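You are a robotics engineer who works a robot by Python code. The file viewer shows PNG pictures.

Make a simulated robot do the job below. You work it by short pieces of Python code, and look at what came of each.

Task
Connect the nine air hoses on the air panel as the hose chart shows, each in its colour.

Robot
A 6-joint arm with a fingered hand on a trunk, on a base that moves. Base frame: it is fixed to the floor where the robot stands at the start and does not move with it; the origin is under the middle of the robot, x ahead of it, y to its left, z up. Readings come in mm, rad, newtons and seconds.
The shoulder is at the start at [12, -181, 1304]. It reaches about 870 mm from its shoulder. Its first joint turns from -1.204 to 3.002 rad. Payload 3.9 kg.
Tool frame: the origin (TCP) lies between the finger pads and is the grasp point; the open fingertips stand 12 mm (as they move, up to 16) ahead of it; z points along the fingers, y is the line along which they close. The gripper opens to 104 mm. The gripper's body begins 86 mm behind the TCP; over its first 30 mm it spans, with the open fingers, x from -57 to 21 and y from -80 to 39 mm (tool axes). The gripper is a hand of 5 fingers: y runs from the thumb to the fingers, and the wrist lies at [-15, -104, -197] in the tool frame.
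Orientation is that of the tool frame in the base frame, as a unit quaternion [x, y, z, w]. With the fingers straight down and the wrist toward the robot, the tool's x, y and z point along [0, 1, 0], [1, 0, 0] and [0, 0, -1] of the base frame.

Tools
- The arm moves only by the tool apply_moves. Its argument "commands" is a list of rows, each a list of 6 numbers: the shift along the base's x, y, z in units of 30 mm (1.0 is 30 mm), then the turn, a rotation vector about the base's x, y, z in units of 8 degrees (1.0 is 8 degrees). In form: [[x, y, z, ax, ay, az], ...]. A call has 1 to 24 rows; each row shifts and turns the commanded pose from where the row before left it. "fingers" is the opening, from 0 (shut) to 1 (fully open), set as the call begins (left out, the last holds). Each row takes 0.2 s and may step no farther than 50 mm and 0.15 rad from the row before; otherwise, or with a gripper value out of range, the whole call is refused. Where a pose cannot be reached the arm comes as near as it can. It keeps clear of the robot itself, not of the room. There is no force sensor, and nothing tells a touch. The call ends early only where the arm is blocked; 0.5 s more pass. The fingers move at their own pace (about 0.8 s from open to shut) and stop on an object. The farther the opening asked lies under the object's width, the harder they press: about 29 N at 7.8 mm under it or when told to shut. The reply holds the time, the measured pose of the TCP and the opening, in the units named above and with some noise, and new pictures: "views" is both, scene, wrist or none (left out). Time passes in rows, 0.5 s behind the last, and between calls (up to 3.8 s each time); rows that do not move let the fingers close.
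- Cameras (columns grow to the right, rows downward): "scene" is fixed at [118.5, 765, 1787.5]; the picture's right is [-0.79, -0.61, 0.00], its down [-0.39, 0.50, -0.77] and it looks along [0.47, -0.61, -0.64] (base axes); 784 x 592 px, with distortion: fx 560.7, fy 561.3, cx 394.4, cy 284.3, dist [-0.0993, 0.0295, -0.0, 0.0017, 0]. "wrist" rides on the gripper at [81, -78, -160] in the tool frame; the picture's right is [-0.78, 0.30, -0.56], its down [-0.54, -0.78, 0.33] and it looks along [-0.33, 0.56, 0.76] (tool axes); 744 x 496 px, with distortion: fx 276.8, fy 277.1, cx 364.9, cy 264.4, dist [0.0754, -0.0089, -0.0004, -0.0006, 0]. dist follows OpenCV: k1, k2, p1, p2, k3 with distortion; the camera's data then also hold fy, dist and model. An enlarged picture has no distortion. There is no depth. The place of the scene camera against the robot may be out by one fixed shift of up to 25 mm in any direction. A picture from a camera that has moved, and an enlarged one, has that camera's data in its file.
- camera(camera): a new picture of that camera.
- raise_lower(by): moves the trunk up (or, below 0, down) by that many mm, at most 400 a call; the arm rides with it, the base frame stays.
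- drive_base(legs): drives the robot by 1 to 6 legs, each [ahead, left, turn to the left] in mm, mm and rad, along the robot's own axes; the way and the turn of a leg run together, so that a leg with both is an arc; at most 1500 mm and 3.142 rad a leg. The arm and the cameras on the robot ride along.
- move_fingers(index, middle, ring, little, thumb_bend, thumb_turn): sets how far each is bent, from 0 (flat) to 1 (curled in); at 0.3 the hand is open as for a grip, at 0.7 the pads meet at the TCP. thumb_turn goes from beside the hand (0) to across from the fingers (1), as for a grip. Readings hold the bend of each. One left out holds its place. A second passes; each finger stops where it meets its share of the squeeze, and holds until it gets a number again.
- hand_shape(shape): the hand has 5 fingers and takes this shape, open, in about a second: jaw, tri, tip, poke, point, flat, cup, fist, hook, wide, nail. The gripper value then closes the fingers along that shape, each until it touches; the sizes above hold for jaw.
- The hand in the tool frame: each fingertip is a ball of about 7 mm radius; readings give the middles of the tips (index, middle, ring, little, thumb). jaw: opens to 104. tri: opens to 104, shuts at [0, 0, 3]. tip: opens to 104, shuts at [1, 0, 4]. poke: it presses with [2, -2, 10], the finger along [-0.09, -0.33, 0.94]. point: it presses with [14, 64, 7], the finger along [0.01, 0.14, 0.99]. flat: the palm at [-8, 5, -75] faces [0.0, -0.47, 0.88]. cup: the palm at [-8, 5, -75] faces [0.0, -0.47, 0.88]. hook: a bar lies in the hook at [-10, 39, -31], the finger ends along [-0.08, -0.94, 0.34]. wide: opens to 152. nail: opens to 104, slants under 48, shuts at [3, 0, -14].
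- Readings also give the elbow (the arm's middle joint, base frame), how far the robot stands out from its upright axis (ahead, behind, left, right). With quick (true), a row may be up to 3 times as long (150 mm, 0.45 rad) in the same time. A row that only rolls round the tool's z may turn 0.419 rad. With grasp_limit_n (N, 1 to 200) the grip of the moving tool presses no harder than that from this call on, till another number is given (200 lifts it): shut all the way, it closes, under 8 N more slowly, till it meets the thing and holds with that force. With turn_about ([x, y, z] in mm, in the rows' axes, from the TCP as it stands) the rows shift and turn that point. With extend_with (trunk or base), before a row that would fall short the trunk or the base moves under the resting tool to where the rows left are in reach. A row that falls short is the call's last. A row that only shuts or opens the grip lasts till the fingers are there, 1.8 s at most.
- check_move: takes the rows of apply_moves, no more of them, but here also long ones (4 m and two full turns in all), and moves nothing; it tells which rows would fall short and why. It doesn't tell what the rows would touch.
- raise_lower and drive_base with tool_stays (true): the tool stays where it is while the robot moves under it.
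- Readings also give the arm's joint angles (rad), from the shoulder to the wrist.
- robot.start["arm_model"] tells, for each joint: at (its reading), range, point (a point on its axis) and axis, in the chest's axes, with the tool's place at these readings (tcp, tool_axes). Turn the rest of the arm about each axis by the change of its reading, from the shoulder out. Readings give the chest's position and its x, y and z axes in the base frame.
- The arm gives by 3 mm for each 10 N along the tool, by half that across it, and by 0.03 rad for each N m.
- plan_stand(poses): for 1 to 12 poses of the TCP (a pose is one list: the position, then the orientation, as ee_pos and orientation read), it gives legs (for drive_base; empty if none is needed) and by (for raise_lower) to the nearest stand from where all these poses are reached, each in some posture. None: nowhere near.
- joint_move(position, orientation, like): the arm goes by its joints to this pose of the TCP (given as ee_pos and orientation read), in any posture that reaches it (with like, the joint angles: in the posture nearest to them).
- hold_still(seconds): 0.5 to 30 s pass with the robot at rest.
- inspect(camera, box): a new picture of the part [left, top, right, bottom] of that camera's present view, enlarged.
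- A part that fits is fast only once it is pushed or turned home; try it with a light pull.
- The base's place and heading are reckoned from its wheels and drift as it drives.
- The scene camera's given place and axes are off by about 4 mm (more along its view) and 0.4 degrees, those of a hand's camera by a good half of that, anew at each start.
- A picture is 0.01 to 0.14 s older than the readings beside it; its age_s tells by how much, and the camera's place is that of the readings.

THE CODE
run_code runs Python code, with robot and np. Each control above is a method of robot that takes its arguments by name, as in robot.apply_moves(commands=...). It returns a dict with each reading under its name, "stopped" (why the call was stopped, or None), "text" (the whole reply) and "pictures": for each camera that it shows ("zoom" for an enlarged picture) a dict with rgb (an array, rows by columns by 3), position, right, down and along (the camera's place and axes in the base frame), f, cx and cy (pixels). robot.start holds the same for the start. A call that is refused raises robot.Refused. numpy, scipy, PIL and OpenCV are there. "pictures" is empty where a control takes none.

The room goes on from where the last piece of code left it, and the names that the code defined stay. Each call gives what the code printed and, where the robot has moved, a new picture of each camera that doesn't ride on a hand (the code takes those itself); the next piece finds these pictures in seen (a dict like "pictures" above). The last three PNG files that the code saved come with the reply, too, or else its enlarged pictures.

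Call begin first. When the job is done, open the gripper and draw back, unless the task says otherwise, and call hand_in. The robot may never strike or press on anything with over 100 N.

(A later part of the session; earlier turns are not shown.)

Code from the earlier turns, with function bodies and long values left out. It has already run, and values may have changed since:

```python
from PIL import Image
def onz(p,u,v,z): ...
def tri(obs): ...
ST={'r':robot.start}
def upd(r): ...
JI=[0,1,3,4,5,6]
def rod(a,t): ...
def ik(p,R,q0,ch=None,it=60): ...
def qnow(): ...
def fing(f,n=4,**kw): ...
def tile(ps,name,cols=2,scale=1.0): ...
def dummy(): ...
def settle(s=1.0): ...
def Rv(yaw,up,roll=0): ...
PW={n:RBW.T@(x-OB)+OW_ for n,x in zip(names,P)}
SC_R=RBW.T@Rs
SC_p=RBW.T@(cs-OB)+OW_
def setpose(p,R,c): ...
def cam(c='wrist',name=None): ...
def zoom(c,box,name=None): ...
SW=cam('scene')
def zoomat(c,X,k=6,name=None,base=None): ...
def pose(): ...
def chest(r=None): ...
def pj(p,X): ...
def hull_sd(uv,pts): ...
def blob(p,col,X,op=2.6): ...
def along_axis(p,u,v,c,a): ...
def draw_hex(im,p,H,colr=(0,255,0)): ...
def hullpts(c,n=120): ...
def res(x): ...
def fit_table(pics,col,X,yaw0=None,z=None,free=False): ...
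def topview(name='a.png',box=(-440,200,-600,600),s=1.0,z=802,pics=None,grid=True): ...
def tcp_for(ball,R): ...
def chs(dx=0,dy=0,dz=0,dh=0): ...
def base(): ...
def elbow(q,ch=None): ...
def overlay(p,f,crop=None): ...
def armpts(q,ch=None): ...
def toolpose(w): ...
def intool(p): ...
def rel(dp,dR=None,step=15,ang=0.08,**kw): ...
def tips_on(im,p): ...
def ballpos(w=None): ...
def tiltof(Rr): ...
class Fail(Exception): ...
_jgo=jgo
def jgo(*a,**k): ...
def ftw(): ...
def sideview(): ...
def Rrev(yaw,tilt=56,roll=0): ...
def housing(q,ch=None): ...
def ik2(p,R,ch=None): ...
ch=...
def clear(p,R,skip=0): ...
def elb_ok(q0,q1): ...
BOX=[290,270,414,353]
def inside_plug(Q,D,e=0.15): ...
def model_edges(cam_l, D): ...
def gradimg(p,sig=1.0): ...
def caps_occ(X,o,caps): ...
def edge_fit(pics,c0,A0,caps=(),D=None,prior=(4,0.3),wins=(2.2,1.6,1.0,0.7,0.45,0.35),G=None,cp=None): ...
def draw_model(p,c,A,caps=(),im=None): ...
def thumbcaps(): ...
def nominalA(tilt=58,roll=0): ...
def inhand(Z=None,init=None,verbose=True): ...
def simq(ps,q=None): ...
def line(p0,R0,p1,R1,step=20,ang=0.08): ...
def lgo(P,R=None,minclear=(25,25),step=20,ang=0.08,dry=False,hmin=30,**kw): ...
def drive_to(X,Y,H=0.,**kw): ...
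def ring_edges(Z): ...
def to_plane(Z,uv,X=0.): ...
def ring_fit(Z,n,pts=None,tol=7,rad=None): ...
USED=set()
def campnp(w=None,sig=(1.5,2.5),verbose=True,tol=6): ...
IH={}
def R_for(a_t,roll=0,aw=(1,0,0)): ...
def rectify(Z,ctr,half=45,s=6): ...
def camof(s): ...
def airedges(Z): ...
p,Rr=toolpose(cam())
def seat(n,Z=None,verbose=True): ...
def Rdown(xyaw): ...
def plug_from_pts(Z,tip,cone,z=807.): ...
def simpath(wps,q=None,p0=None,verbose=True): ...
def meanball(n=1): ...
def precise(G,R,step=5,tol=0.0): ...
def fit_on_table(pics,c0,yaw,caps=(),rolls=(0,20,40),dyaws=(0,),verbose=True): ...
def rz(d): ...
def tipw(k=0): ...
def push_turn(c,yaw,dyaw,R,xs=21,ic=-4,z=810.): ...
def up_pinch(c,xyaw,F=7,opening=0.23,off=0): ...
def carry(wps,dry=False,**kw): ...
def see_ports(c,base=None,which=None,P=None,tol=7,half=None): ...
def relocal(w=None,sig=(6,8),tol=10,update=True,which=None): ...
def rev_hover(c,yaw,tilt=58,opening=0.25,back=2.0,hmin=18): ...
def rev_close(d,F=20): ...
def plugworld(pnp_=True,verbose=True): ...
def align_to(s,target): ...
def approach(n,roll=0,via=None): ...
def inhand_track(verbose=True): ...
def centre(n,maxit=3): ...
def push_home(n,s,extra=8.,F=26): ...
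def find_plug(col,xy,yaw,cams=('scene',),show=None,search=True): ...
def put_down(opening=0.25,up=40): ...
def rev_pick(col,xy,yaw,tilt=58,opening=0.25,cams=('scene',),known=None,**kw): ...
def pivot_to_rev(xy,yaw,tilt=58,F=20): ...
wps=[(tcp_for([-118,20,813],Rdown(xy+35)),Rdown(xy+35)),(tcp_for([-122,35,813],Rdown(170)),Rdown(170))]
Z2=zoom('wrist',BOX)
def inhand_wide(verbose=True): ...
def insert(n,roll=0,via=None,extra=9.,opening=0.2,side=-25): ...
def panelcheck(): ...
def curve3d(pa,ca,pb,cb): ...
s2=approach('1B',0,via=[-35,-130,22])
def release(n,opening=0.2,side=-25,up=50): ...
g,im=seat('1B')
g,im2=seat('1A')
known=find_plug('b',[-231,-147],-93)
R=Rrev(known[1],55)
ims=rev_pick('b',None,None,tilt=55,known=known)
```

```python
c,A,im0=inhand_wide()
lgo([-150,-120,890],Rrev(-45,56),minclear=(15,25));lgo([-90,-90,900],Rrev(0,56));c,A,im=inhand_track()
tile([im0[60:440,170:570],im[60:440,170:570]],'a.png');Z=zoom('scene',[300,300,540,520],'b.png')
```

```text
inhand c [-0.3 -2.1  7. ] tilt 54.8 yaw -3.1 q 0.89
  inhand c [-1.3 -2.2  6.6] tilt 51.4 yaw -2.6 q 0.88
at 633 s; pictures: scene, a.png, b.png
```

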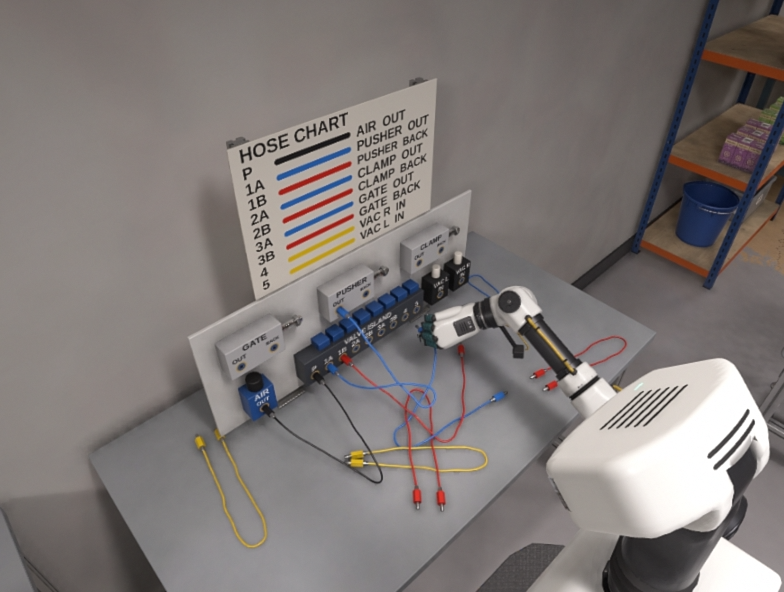

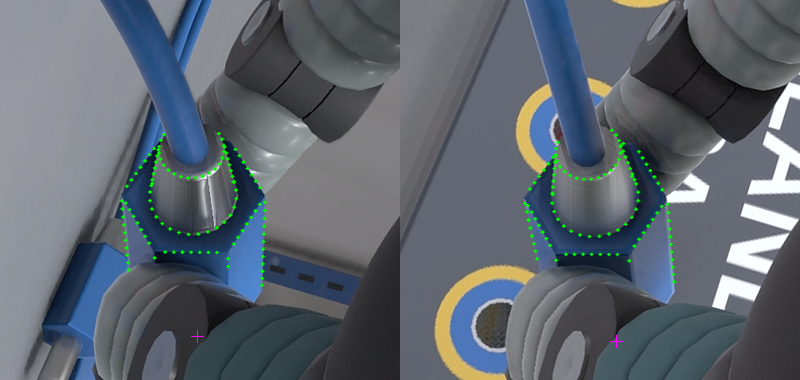

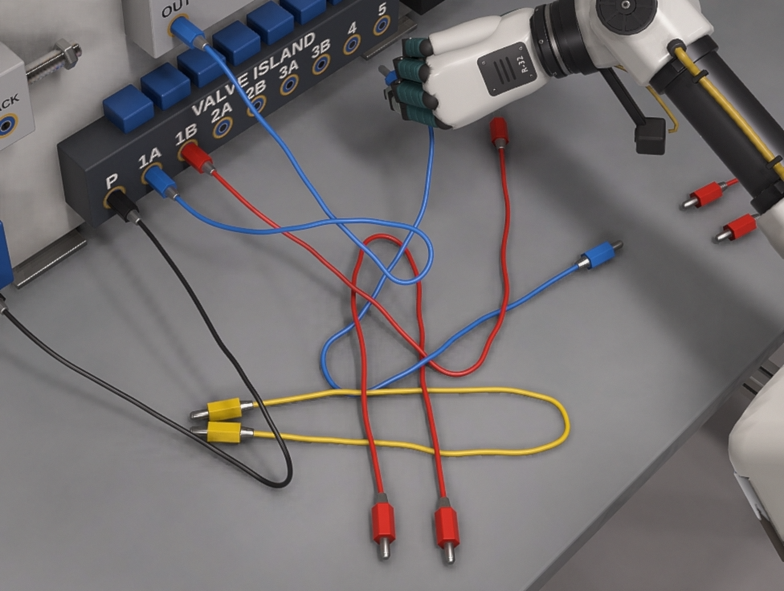

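```python
def insert(n,roll=0,via=None,extra=9.,opening=0.2,side=-25,up=50):
    s2=approach(n,roll,via);e=s2['tip']-PW[n]
    if np.hypot(e[1],e[2])>0.9 or np.hypot(*s2['a'][1:])>0.04: s2=centre(n);e=s2['tip']-PW[n]
    if np.hypot(e[1],e[2])>1.3: tile([s2['im'],s2['w']],'a.png');raise Fail('not centred')
    ims=push_home(n,s2,extra);release(n,opening,side,up);g,im=seat(n);return [s2['im'][60:440,170:570],ims[-2],im]
_it=inhand_track
def inhand_track(verbose=True):
    out=_it(False)
    if IH['q']<0.7:
        keep=(IH['c'],IH['A'],IH['q']);Z=intool(zoom('wrist',BOX));G=[gradimg(Z)];caps=thumbcaps();F=[]
        for t in (57,48):
          for yw in (0,-9,9):
            for ro in (0,20,40):
              for dy in (0,-2):
                A0=nominalA(t)@rod(np.array([0,0,1.]),np.radians(yw))@rod(np.array([1.,0,0]),np.radians(ro))
                F.append(edge_fit([Z],np.array([0,dy,3.3])+A0@[2.5,0,-0.8],A0,caps,G=G,wins=(2.2,1.3,0.6)))
        F=[edge_fit([Z],f[0],f[1],caps,G=G,wins=(0.8,0.5,0.35,0.3)) for f in sorted(F,key=lambda f:-f[2]/f[3])[:6]]
        f=max(F,key=lambda f:f[2]/f[3])
        if f[2]/f[3]>keep[2]: IH['c'],IH['A']=f[:2];out=_it(False)
    if verbose: print('  inhand c',IH['c'].round(1),'tilt %.1f yaw %.1f q %.2f'%(IH['tilt'],np.degrees(np.arcsin(IH['A'][1,0])),IH['q']))
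    return out
ims=insert('2A',via=[-35,-100,22],side=-130,up=30);tile(ims,'a.png',3,0.9)
```

```text
inhand c [-1.7 -3.2  7.5] tilt 50.7 yaw -1.1 q 0.84
  pnp {'2A': 0.7, '2B': 1.0, '3A': 1.0, 'GO': 1.0, 'GB': 1.0} [-0.   2.4 -0.8  1.8  0.6 -0.6] cost 3.7
pre [-22.2   0.8  20.3] [1.    0.025 0.011]
  inhand c [-1.5 -3.3  7.2] tilt 50.7 yaw -0.9 q 0.85
  pnp {'2B': 1.0, '3A': 1.0, 'GO': 1.0, 'GB': 1.0} [ 0.   1.2  0.3  0.4 -0.   0. ] cost 2.2
at6 [-6.1  0.5  0.3] [1.    0.004 0.001]
  5.00   4.40  -1.00   0.20  51.00   0.83
 11.00   8.40  -0.70   1.10  50.00   0.84
 17.00   9.40   0.60  -0.40  50.00   0.83
 23.00  13.60  -0.30   0.70  50.00   0.84
 15.50  12.30  -1.60   1.30  50.00   0.82
seat 2A gap -1.07 roll 18 pitch -3.7 yaw 2.1 score 3.25
at 651 s; pictures: scene, a.png
```

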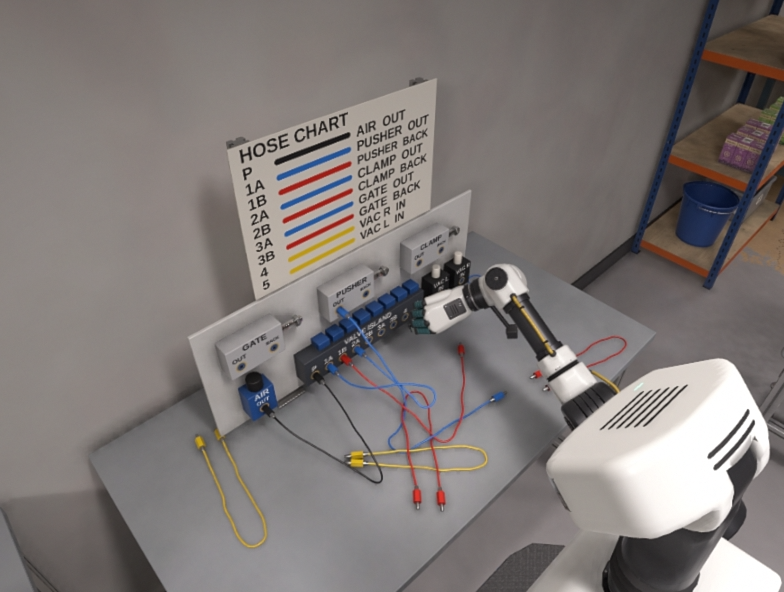

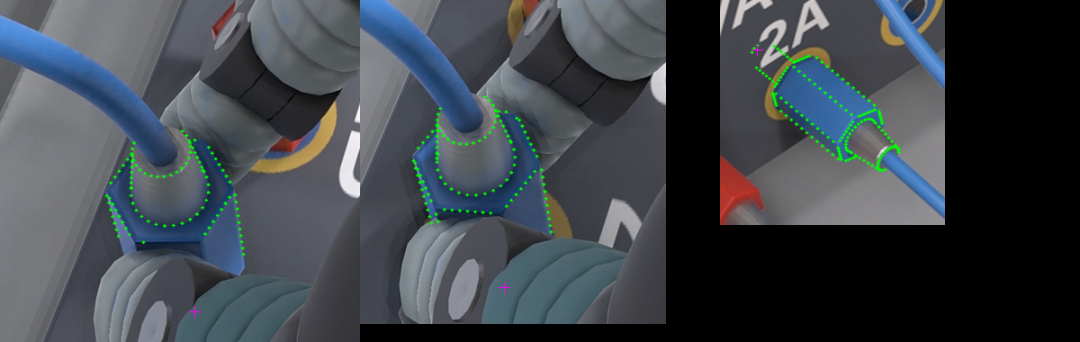

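```python
def chest_at(X,Y,H,dz=0):
    b,h=base();return chs(X-b[0],Y-b[1],dz,H-h)
def qual(q,ch):
    m=min(q[1]+0.18,1.15-q[1],q[3]-0.45,2.4-q[3],2.8-abs(q[4]),1.95+q[5],-0.45-q[5],2.92-abs(q[6]));e=elbow(q,ch)
    return min(m,(housing(q,ch)[0]-18)/100,(e[2]-880)/100 if e[0]>-520 else 9)
def stands(poses,Xs=(-720,-760),Ys=None,Hs=(0,15,30,45),top=6):
    out=[];y0=poses[0][0][1]
    for H in Hs:
      for X in Xs:
        for Y in (Ys if Ys is not None else y0+np.arange(-300,460,60)):
            ch=chest_at(X,Y,H);q=np.array([0.4,0.3,0,1.6,0.9,-1.1,-1.6]);ms=[]
            for P,R in poses:
                q,ok=ik(P,R,q,ch,it=25);ms.append(qual(q,ch) if ok else -9)
                if not ok: break
            out.append((round(min(ms),2),X,int(Y),H,q[JI].round(2)))
    out.sort(key=lambda o:-o[0])
    for H in Hs: print([o for o in out if o[3]==H][0])
    return out
R=Rrev(80,57);_=stands([(tcp_for([-297,-260,807],R),R)],Hs=(0,15,25,35))
```

```text
(-9, -720, -562, 0, array([ 0.6 , -0.4 ,  1.1 ,  0.56, -1.87, -2.74]))
(np.float64(0.11), -720, -142, 15, array([ 0.18,  0.7 ,  1.7 ,  1.88, -1.84, -2.67]))
(np.float64(0.35), -720, -262, 25, array([ 0.07,  0.66,  1.89,  1.81, -1.6 , -2.51]))
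(np.float64(0.39), -760, -322, 35, array([ 0.06,  0.76,  1.83,  1.86, -1.44, -2.5 ]))
at 651 s; pictures: none, as the robot has not moved
```

```python
lgo([-170,-170,950],Rv(10,15))
c,yw,im=find_plug('r',[-359,136],137)
r=drive_to(-740,420,0)
print(pose()[0])
R=Rdown(yw);_=simpath([([-300,60,930],Rv(20,10)),(tcp_for(c+[0,0,30],R),R),(tcp_for(c,R),R),(tcp_for(c+[-15,70,18],Rdown(100)),Rdown(100))])
settle(0.5);relocal();Image.fromarray(im).save('a.png')
```

```text
plug [-351.199  127.164  792.451] yaw 139.0 pitch -0.7 score 135/159
base (array([-741.415,  413.862,    0.   ]), np.float64(-0.05649570568036809)) None
[-193.256  -34.283  949.6  ]
ok False jump 0.26 clear [  0.407 168.194] housing [157.247 288.522] elbow 2000 
 qmin [-0.3   0.01  1.8   0.12 -1.64 -0.39] qmax [ 0.3   1.47  2.42  1.27 -0.57  0.38]
relocal ['2B', '3A', 'PB', 'CO', 'CB'] [ 0.  -1.3  0.2  1.8 -0.8  1.3] cost 0.7
at 658 s; pictures: scene, a.png
```

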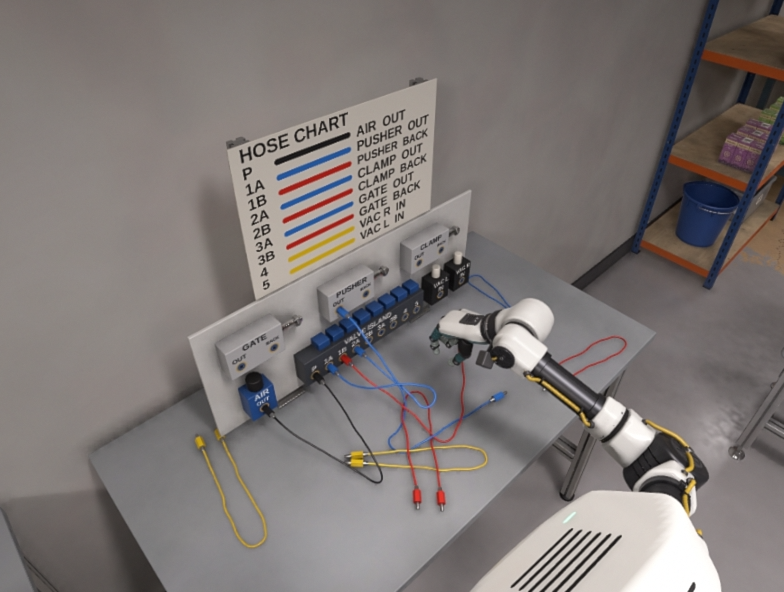

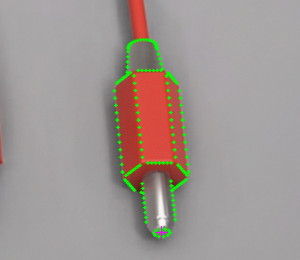

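```python
r=upd(robot.raise_lower(by=90));print(pose()[0],qnow(),chest()[0])
for via in ([-300,100,960],[-280,130,980]):
    _=simpath([(via,Rv(20,5)),(tcp_for(c+[0,0,30],R),R),(tcp_for(c,R),R),(tcp_for(c+[-15,70,18],Rdown(100)),Rdown(100))])
print([q.round(2) for q in ik2(tcp_for(c,R),R)],[q.round(2) for q in ik2(tcp_for(c+[-15,70,18],Rdown(100)),Rdown(100))])
```

```text
[-194.546  -36.714 1037.8  ] [ 0.323  0.918  0.     1.737  0.995 -1.07  -0.037] [-765.446  411.722 1283.6  ]
ok True jump 0.11 clear [  0.407 166.574] housing [151.983 290.455] elbow 2000 
 qmin [-0.2  -0.01  1.74  0.1  -1.3  -0.69] qmax [ 0.32  0.94  2.18  1.   -1.07  0.12]
ok True jump 0.10 clear [  0.407 164.574] housing [151.983 290.455] elbow 2000 
 qmin [-0.2  -0.01  1.74  0.1  -1.46 -0.69] qmax [ 0.32  0.92  2.17  1.   -1.07  0.08]
[array([-0.1 ,  0.56,  0.  ,  1.92,  0.97, -1.24, -0.7 ]), array([-0.07,  0.71,  0.  ,  1.53, -1.87,  1.08,  2.09])] [array([-0.21,  0.02,  0.  ,  2.14,  0.12, -1.29, -0.16])]
at 659 s; pictures: scene
```

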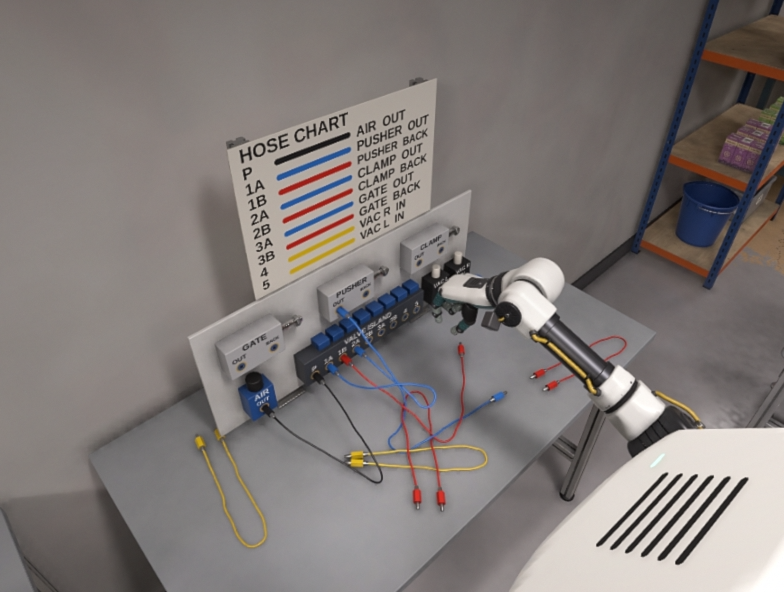

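```python
S2=setpose(SW,SC_R,SC_p+[5,151,0]);print(tri([(SW,525,510),(S2,635,388)]),SC_p)
print(onz(SW,657,460,1560),onz(SW,657,460,1600))
```

```text
(array([-613.715,  380.718, 1430.205]), array([3.446, 3.446])) [-694.069  575.119 1782.168]
[-673.393  388.591 1560.   ] [-677.116  422.174 1600.   ]
at 659 s; pictures: none, as the robot has not moved
```

```python
lgo([-300,100,960],Rv(20,5))
G=up_pinch(c,yw,F=8);Z1=zoom('wrist',BOX)
rel([0,0,6],step=3);carry([(tcp_for(c+[-25,35,16],Rdown(115)),Rdown(115)),(tcp_for(c+[-25,100,16],Rdown(95)),Rdown(95))]);print(ST['r']['width'])
r=drive_to(-741,550,0,tool_stays=True);print(pose()[0],qnow(),ST['r']['width']);Z2=zoom('wrist',BOX)
tile([Z1,Z2],'a.png',2,0.5);cam('wrist','b.png')
```

```text
pinch width 13.1
carry: ok True clear [  5.86  293.249] housing [157.211 359.986] qmin [-0.25 -0.2   1.94 -0.08 -1.3  -0.67] qmax [-0.1   0.57  2.18  0.97 -1.21 -0.2 ] would fall short: row 8, 9 (row 8: the arm would meet the robot's body; short by 13.0 mm and 0.07 rad; the last pose is in reach with the trunk moved by -50.0 mm; with extend_with the robot looks for 
Traceback (most recent call last):
  File "code115", line 4, in <module>
    rel([0,0,6],step=3);carry([(tcp_for(c+[-25,35,16],Rdown(115)),Rdown(115)),(tcp_for(c+[-25,100,16],Rdown(95)),Rdown(95))]);print(ST['r']['width'])
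                        ~~~~~^^^^^^^^^^^^^^^^^^^^^^^^^^^^^^^^^^^^^^^^^^^^^^^^^^^^^^^^^^^^^^^^^^^^^^^^^^^^^^^^^^^^^^^^^^^^^^^^
  File "code83", line 16, in carry
    raise Fail('carry')
Fail: carry
at 670 s; pictures: scene, 1271_zoom.png
```

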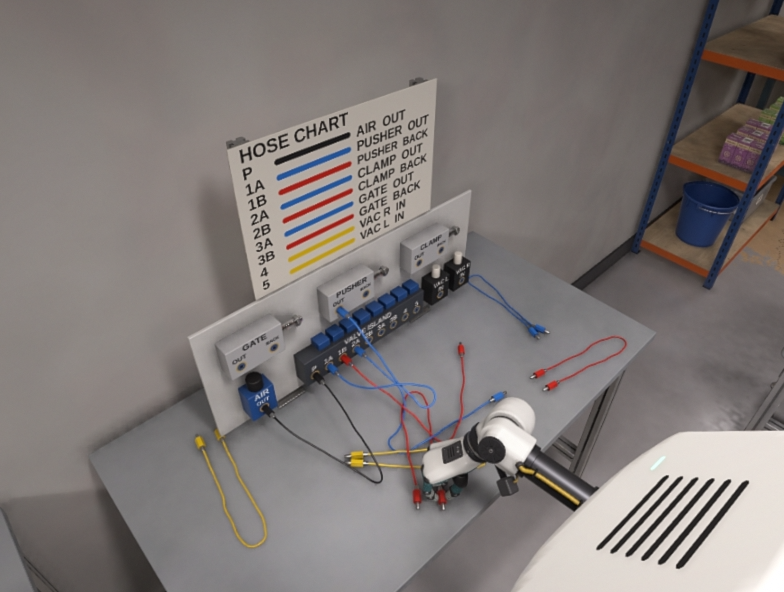

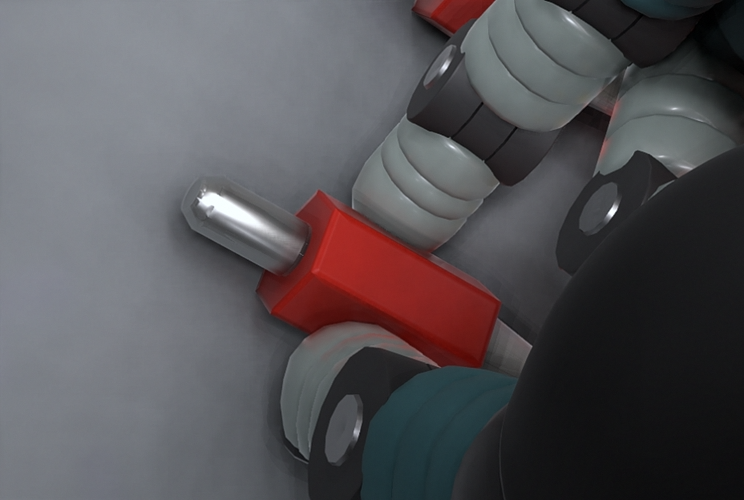

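```python
carry([(tcp_for(c+[-20,30,16],Rdown(120)),Rdown(120)),(tcp_for(c+[-20,65,16],Rdown(108)),Rdown(108))]);print(ST['r']['width'])
r=drive_to(-745,540,0,tool_stays=True);print(pose()[0],qnow(),ST['r']['width'])
carry([(tcp_for([-368,300,822],Rdown(100)),Rdown(100))]);print(qnow(),ST['r']['width'])
Z2=zoom('wrist',BOX);tile([Z2,zoom('scene',[300,360,500,510])],'a.png')
```

```text
11.9
base (array([-743.595,  550.993,    0.   ]), np.float64(-0.2713480111777669)) None
[-376.938  200.652  827.2  ] [-0.332  0.745  0.     2.049  0.684 -0.948  0.002] 9.9
[-0.206  0.176  0.     2.122  0.236 -1.248 -0.08 ] 9.5
at 677 s; pictures: scene, a.png
```

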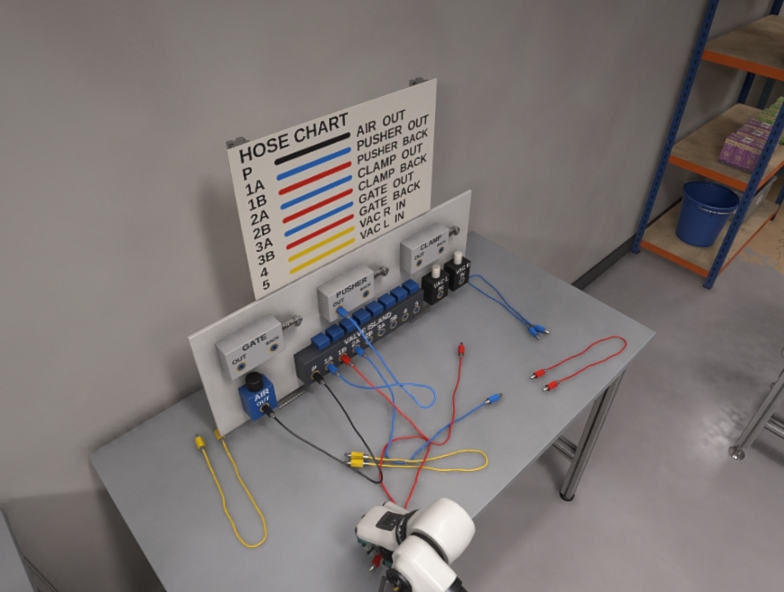

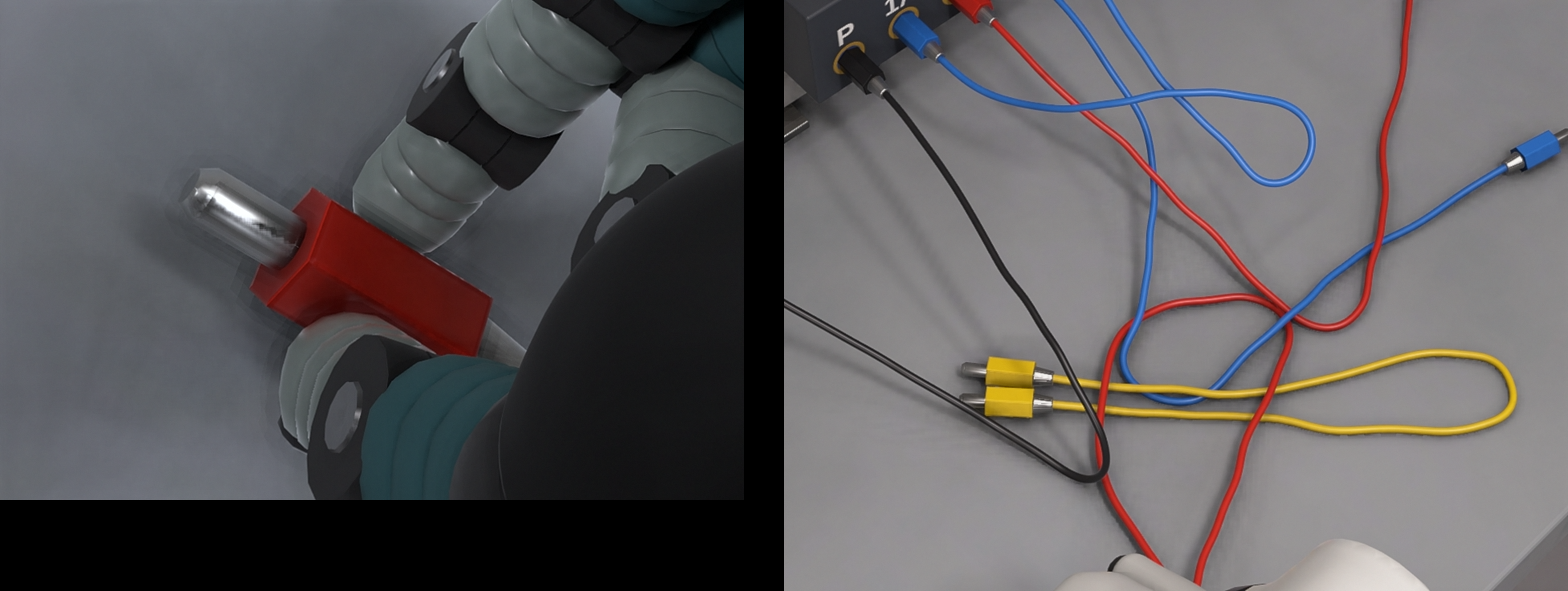

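```python
carry([(tcp_for([-365,350,820],Rdown(100)),Rdown(100))])
r=drive_to(-755,551,25,tool_stays=True);print(pose()[0],qnow(),ST['r']['width'])
wps=[(tcp_for([-360,420,818],Rdown(90)),Rdown(90)),(tcp_for([-335,480,816],Rdown(60)),Rdown(60)),(tcp_for([-270,515,815],Rdown(30)),Rdown(30))]
carry(wps,dry=True)
```

```text
carry: ok True clear [ 13.3   319.009] housing [172.961 418.883] qmin [-0.21 -0.08  2.11  0.06 -1.29 -0.21] qmax [-0.17  0.18  2.12  0.24 -1.25 -0.08] would fall short: row 3, 4 (row 3: the arm would meet the robot's body; short by 8.0 mm and 0.0 rad; the last pose is in reach with the trunk moved by -50.0 mm; with extend_with the robot looks for a 
Traceback (most recent call last):
  File "code117", line 2, in <module>
    carry([(tcp_for([-365,350,820],Rdown(100)),Rdown(100))])
    ~~~~~^^^^^^^^^^^^^^^^^^^^^^^^^^^^^^^^^^^^^^^^^^^^^^^^^^^
  File "code83", line 16, in carry
    raise Fail('carry')
Fail: carry
at 677 s; pictures: scene
```

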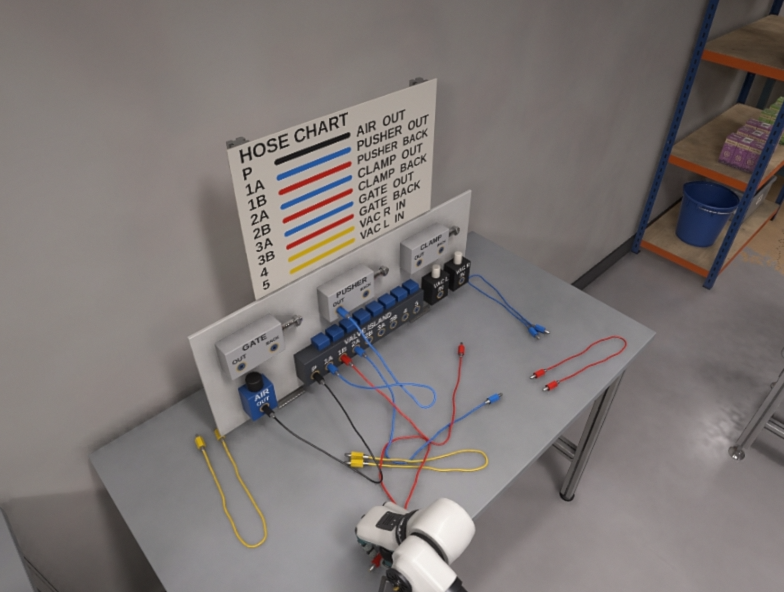

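```python
carry([(tcp_for([-335,318,820],Rdown(85)),Rdown(85)),(tcp_for([-295,330,818],Rdown(75)),Rdown(75))]);print(qnow(),ST['r']['width'])
ch=chest_at(-745,551,15);p,Rr=pose();print(ik(p,Rr,qnow(),ch))
```

```text
carry: ok True clear [ 11.3   245.322] housing [162.58  347.661] qmin [-0.21 -0.15  1.84 -0.29 -1.26 -0.08] qmax [ 0.03  0.18  2.12  0.24 -1.22  0.23] would fall short: row 3, 4, 5, 6 (row 3: the arm would meet the robot's body; short by 12.0 mm and 0.087 rad; no clear posture reaches the last pose from here; it does with the base 71.0 mm ahead and 
Traceback (most recent call last):
  File "code118", line 2, in <module>
    carry([(tcp_for([-335,318,820],Rdown(85)),Rdown(85)),(tcp_for([-295,330,818],Rdown(75)),Rdown(75))]);print(qnow(),ST['r']['width'])
    ~~~~~^^^^^^^^^^^^^^^^^^^^^^^^^^^^^^^^^^^^^^^^^^^^^^^^^^^^^^^^^^^^^^^^^^^^^^^^^^^^^^^^^^^^^^^^^^^^^^^
  File "code83", line 16, in carry
    raise Fail('carry')
Fail: carry
at 677 s; pictures: scene
```

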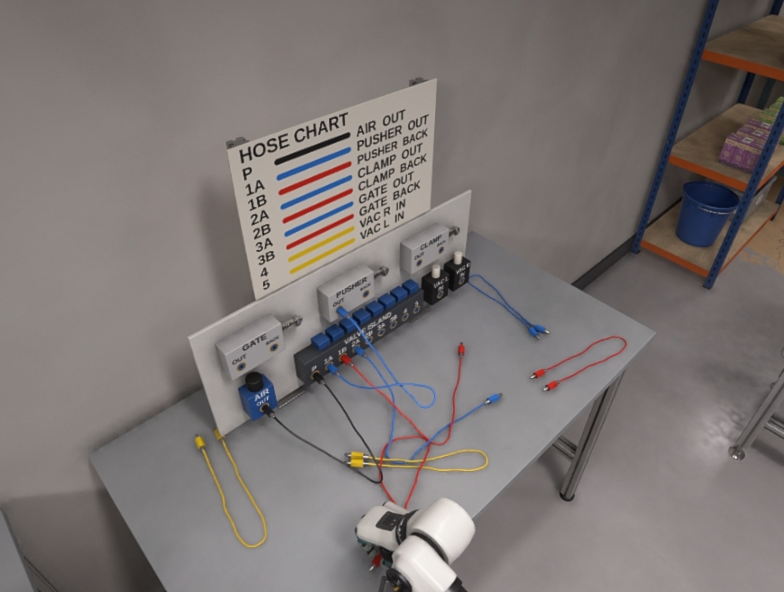

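```python
import inspect as _ins
print(pose()); print(base()); print(np.round(qnow(),2))
names=[k for k,v in globals().items() if callable(v) and getattr(v,'__module__',None) in (None,'__main__',__name__) and not k.startswith('_')]
print(names)
```

```text
(array([-367.042,  300.649,  825.   ]), array([[-0.177,  0.984,  0.001],
       [ 0.984,  0.177,  0.004],
       [ 0.004,  0.001, -1.   ]]))
(array([-743.66 ,  550.779,    0.   ]), np.float64(-0.2713480111777669))
[-0.21  0.18  0.    2.12  0.24 -1.25 -0.08]
['show', 'Kof', 'Dof', 'Rof', 'ray', 'proj', 'onz', 'onplane', 'tri', 'upd', 'pose', 'rows_to', 'run_rows', 'goto', 'save', 'cam', 'zoom', 'rod', 'fkc', 'chest', 'fk', 'ik', 'ikall', 'qnow', 'Rxz', 'quat', 'jm', 'fing', 'tile', 'jrows', 'poses_rows', 'Rgrasp', 'margin', 'line', 'rings', 'nrm', 'see_ports', 'clear', 'pathclear', 'dummy', 'jgo', 'settle', 'calview', 'Rv', 'BA', 'setpose', 'fixpic', 'zoomat', 'rows_odom', 'chk', 'pnp', 'cscore', 'cmask', 'axes_of', 'hexpts', 'pj', 'hull_sd', 'blob', 'res', 'along_axis', 'draw_hex', 'hullpts', 'fit_table', 'topview', 'tcp_for', 'chs', 'base', 'elbow', 'elb_ok', 'overlay', 'armpts', 'toolpose', 'intool', 'rel', 'tips_on', 'ballpos', 'tiltof', 'meanball', 'Fail', 'ftw', 'sideview', 'Rrev', 'housing', 'ik2', 'inside_plug', 'model_edges', 'gradimg', 'caps_occ', 'edge_fit', 'draw_model', 'thumbcaps', 'nominalA', 'inhand', 'simq', 'lgo', 'drive_to', 'relocal', 'ring_edges', 'to_plane', 'ring_fit', 'campnp', 'plugworld', 'R_for', 'rectify', 'camof', 'airedges', 'seat', 'Rdown', 'plug_from_pts', 'simpath', 'precise', 'fit_on_table', 'rz', 'tipw', 'push_turn', 'up_pinch', 'carry', 'rev_hover', 'rev_close', 'inhand_track', 'align_to', 'approach', 'centre', 'push_home', 'release', 'find_plug', 'put_down', 'rev_pick', 'pivot_to_rev',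 'inhand_wide', 'insert', 'panelcheck', 'curve3d', 'chest_at', 'qual', 'stands']
at 677 s; pictures: none, as the robot has not moved
```

```python
S=cam('scene','s.png')
topview('a.png',s=1.0)
w=cam('wrist','w.png')
```

```text
at 677 s; pictures: s.png, a.png, w.png
```

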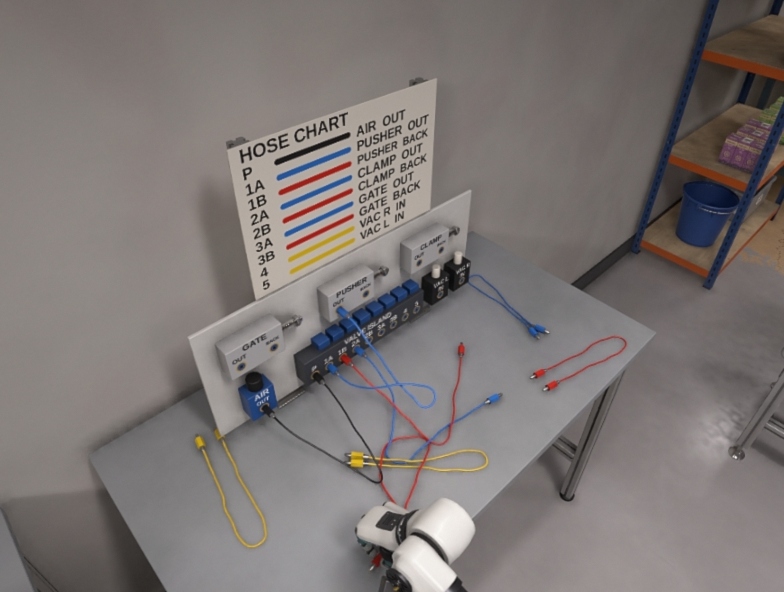

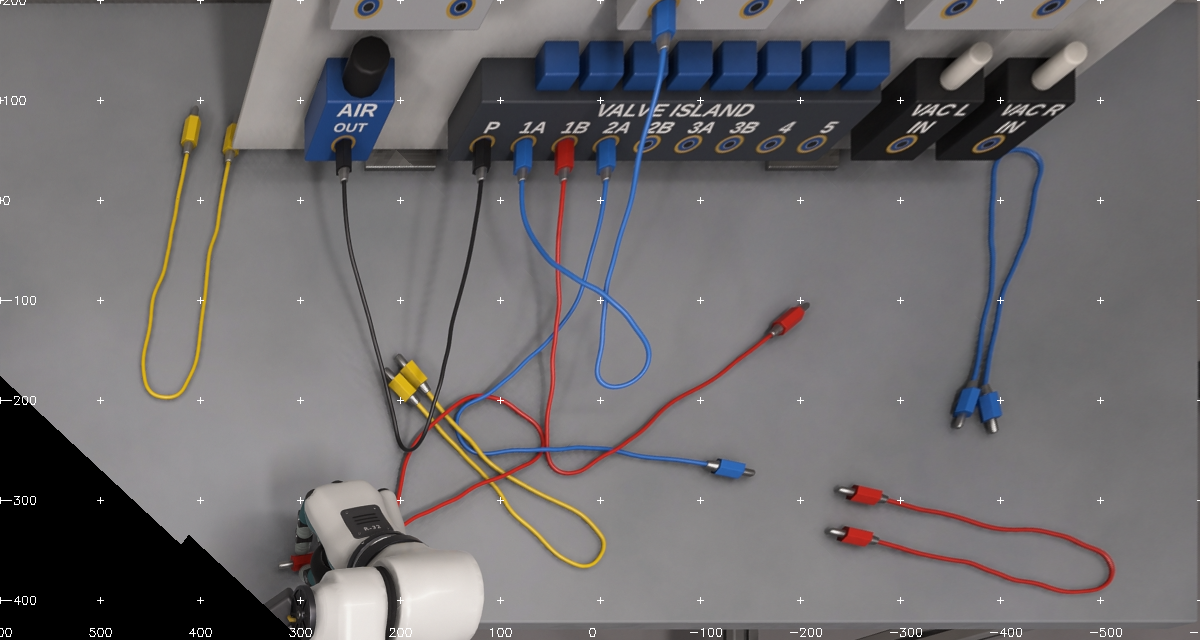

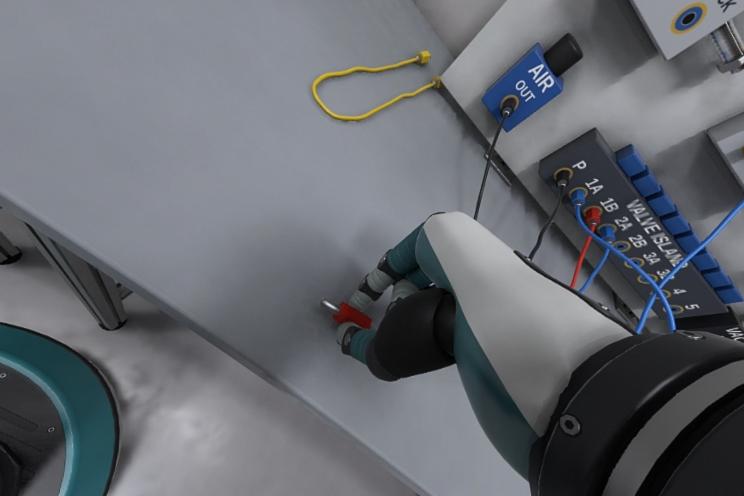

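```python
dummy()
```

```text
at 677 s; pictures: none, as the robot has not moved
```

```python
dummy()
```

```text
at 677 s; pictures: none, as the robot has not moved
```

```python
print({k:v for k,v in ST['r'].items() if k not in ('text','pictures')})
r=upd(robot.raise_lower(by=-90,tool_stays=True));print(r['stopped'],pose()[0],np.round(qnow(),2),chest()[0],r['width'])
for P,y in (((-365,380),95),((-340,400),70),((-300,345),60),((-200,330),30)):
    carry([(np.r_[P,824.],Rdown(y))],dry=True)
Z=zoom('wrist',BOX,'a.png')
```

```text
{'stopped': None, 'time_s': 676.5, 'ee_pos': [403.3, 434.5, 825.0], 'orientation': [0.704, 0.71, 0.002, -0.001], 'width': 9.5, 'shape': 'tip', 'bend': [0.65, 0.98, 1.0, 1.0, 0.66, 1.0], 'fingertips': [[1.4, 11.4, 4.1], [-8.2, -4.5, -55.0], [-25.3, -5.6, -61.7], [-37.1, -7.2, -68.3], [0.9, -12.2, 2.6]], 'joint angles': [-0.206, 0.176, 0.0, 2.122, 0.236, -1.248, -0.08], 'elbow': [9.1, 508.7, 957.3], "joints allow a turn about the tool's z of": [0.175, -1.745], 'trunk travel left (down, up)': [-387.0, 70.0], 'robot x, y, heading': [74.2, 744.5, -0.174], 'stands out': [420.0, 303.0, 290.0, 318.0], 'chest position': [48.1, 742.4, 1282.9], 'chest axes': [[0.9853, -0.1702, -0.0141], [0.1702, 0.9854, 0.0018], [0.0136, -0.0041, 0.9999]]}
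None [-366.609  299.302  827.9  ] [-0.16  0.23  0.    2.29  0.26 -1.43 -0.  ] [-761.282  542.289 1229.   ] 10.0
carry: ok True clear [ 14.    320.539] housing [171.196 409.83 ] qmin [-0.16 -0.33  2.24 -0.18 -1.48 -0.28] qmax [-0.1   0.23  2.29  0.26 -1.43 -0.  ] would fall short: row 3, 4, 5, 6 (row 3: the arm would meet the robot's body; short by 12.0 mm and 0.017 rad; another posture of the arm reaches the last pose; with extend_with the robot looks for a p
carry: ok False clear [ 14. 294.] housing [154.944 372.166] qmin [-0.16 -0.4   2.07 -0.66 -1.47 -0.07] qmax [-0.04  0.23  2.29  0.26 -1.26  0.06] would fall short: row 2, 3, 4, 5, 6, 7 (row 2: the arm would meet the robot's body; short by 8.0 mm and 0.035 rad; no clear posture reaches the last pose from here; it does with the base 0.0 mm ahead 
carry: ok True clear [ 14.    249.029] housing [156.25  332.679] qmin [-0.16 -0.33  1.94 -0.6  -1.46 -0.  ] qmax [ 0.1   0.23  2.29  0.26 -1.37  0.37] would fall short: row 2, 3, 4, 5, 6 (row 2: the arm would meet the robot's body; short by 5.0 mm and 0.052 rad; no clear posture reaches the last pose from here; it does with the base 0.0 mm ahead and
carry: ok True clear [ 14.    156.715] housing [129.901 212.844] qmin [-0.16 -0.25  1.38 -0.8  -1.49 -0.  ] qmax [ 0.47  0.23  2.29  0.26 -1.41  1.05] would fall short: row 3, 4, 5, 6, 7, 8, 9, 10, 11, 12 (row 3: the arm would meet the robot's body; short by 8.0 mm and 0.052 rad; another posture of the arm reaches the last pose; with extend_with the
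at 680 s; pictures: scene, a.png
```

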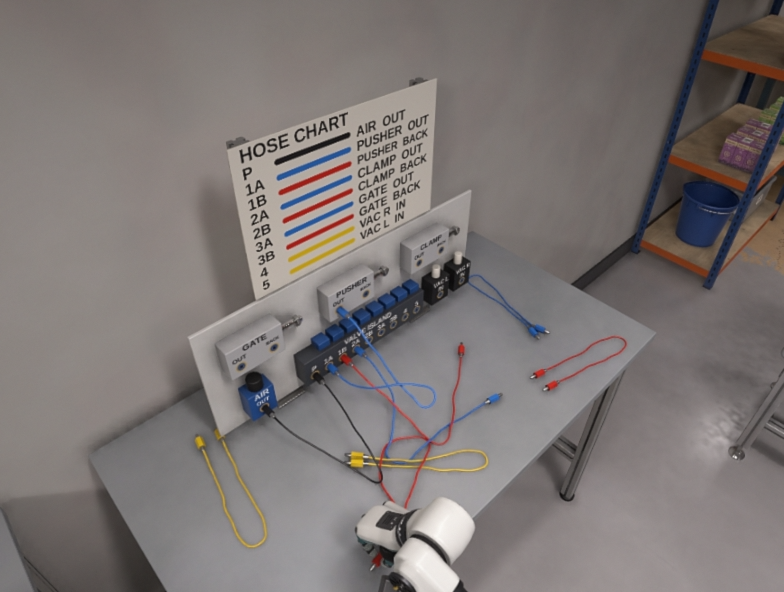

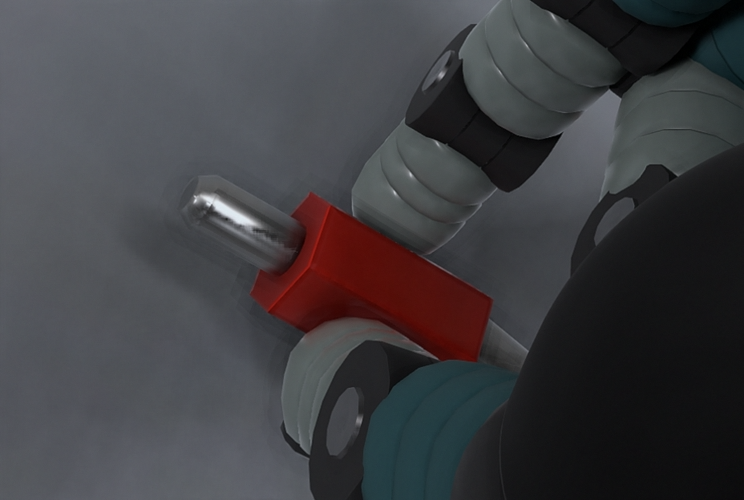

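```python
b=meanball();print(b);rel([0,0,815-b[2]],step=3)
b,h=base();drive_to(b[0]+5,b[1]+170,h)
print(pose()[0],ST['r']['width'])
Z=zoom('wrist',BOX,'b.png')
topview('a.png',s=1.0);
```

```text
[-366.239  299.887  824.13 ]
base (array([-733.659,  717.243,    0.   ]), np.float64(-0.21405223166468454)) None
[-362.927  471.28   819.1  ] 10.0
at 683 s; pictures: scene, b.png, a.png
```

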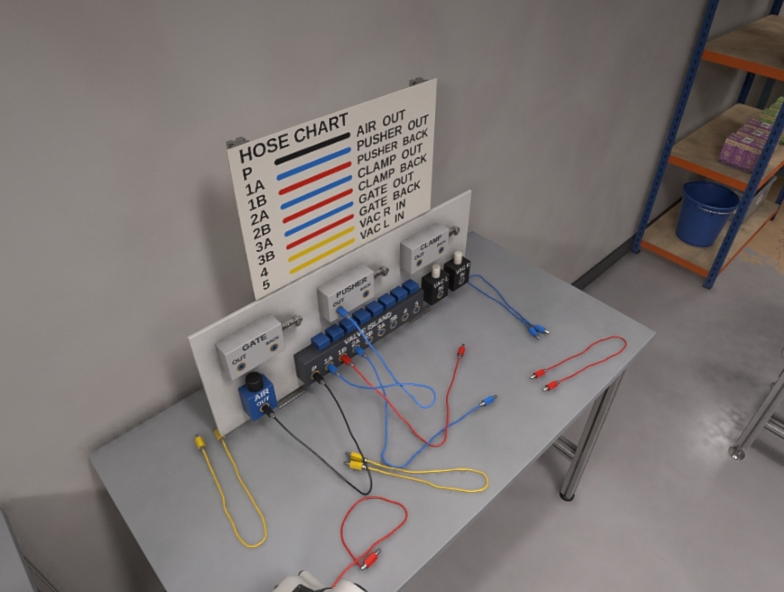

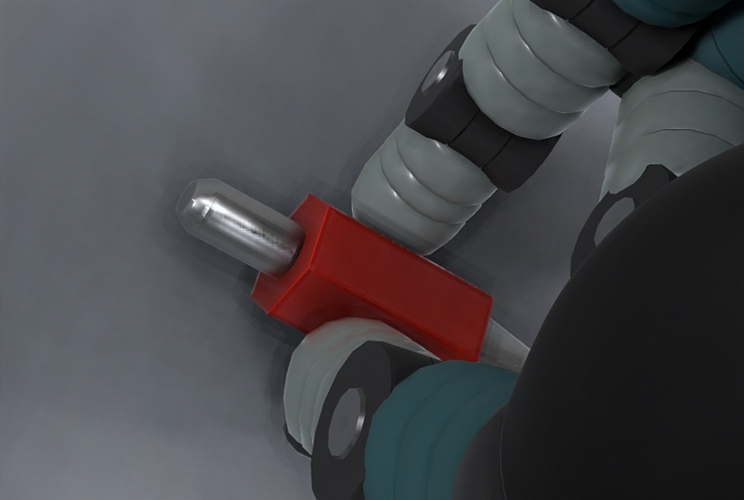

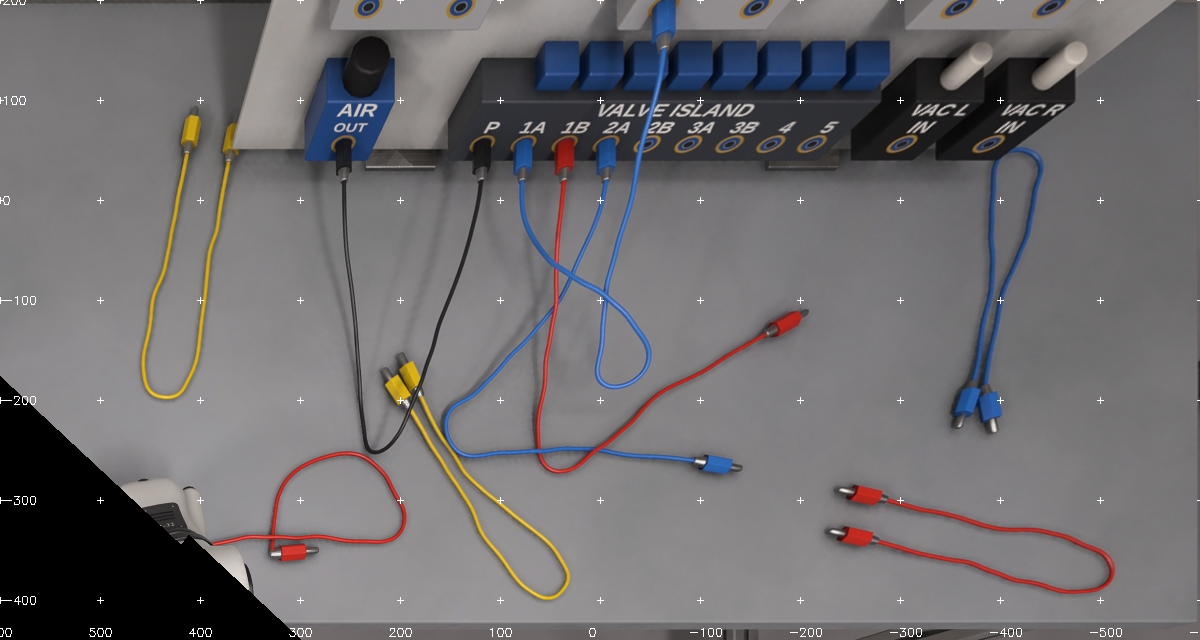

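```python
Z1=zoomat('scene',[-350,315,807],8);Z2=zoomat('wrist',[-350,315,807],3)
tile([Z1['rgb'],Z2['rgb']],'a.png',2);w=cam('wrist','w.png')
```

```text
at 683 s; pictures: a.png, w.png
```

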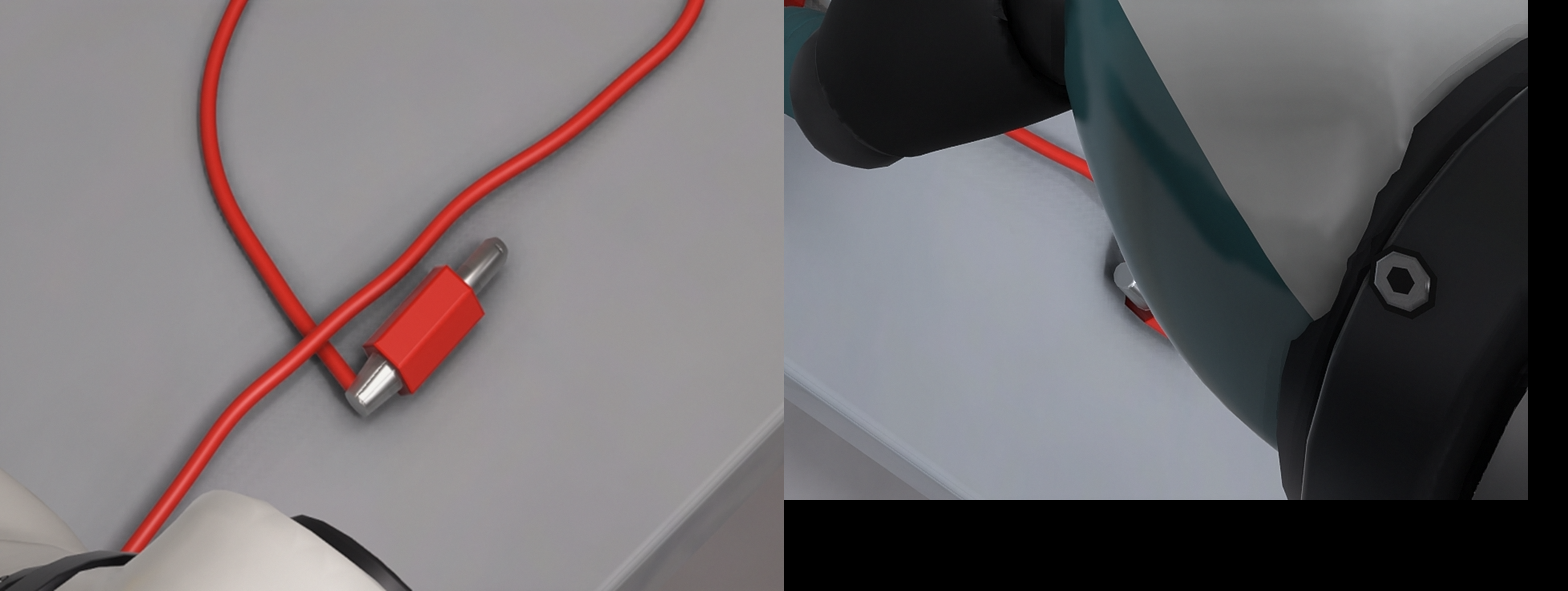

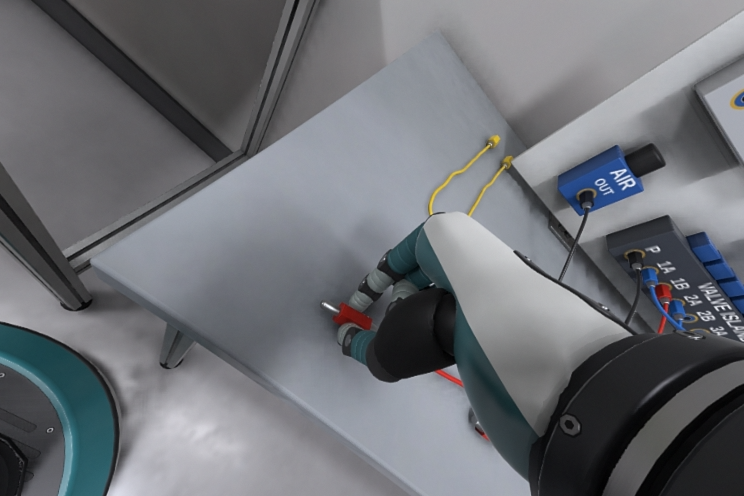

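```python
Z=put_down(0.25,40)
rel([0,0,60],step=15)
print(pose()[0],np.round(qnow(),2))
w=cam('wrist')
tile([Z['rgb'],w['rgb']],'a.png',2)
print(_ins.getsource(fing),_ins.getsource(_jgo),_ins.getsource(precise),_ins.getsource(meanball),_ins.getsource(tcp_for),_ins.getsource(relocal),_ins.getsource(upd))
```

```text
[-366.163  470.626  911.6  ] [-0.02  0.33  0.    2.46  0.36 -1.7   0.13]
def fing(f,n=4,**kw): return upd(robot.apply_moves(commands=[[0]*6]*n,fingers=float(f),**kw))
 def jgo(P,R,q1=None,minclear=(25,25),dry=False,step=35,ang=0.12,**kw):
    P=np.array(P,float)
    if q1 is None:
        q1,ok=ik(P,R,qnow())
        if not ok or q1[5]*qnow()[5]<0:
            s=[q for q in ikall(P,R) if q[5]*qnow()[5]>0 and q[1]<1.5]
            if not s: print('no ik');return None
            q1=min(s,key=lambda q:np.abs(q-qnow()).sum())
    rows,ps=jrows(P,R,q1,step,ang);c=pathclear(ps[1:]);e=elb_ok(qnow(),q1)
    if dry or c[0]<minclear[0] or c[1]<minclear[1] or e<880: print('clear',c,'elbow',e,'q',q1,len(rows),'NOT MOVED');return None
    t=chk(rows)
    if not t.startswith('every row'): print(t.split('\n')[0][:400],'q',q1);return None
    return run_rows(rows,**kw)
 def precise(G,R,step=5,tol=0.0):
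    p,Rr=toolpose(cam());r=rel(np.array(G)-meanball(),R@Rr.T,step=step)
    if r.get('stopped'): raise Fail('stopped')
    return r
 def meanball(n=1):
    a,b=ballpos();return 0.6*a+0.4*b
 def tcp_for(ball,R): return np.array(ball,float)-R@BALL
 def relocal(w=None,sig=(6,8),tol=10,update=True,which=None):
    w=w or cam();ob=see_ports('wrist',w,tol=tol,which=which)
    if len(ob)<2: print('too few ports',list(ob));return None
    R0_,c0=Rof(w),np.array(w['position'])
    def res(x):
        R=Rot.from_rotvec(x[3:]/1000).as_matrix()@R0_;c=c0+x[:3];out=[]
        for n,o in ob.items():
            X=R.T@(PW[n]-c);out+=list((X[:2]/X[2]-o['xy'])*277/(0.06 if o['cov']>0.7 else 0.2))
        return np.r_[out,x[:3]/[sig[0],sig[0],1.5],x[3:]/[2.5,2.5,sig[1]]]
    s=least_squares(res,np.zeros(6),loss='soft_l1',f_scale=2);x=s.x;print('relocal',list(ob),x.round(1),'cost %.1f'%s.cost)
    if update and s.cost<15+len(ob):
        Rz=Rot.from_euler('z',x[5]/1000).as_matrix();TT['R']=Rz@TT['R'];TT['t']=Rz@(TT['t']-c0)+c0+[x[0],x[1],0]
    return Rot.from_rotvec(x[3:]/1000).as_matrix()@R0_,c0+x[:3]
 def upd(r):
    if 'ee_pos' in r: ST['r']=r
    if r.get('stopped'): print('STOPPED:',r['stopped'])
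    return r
at 688 s; pictures: scene, a.png
```

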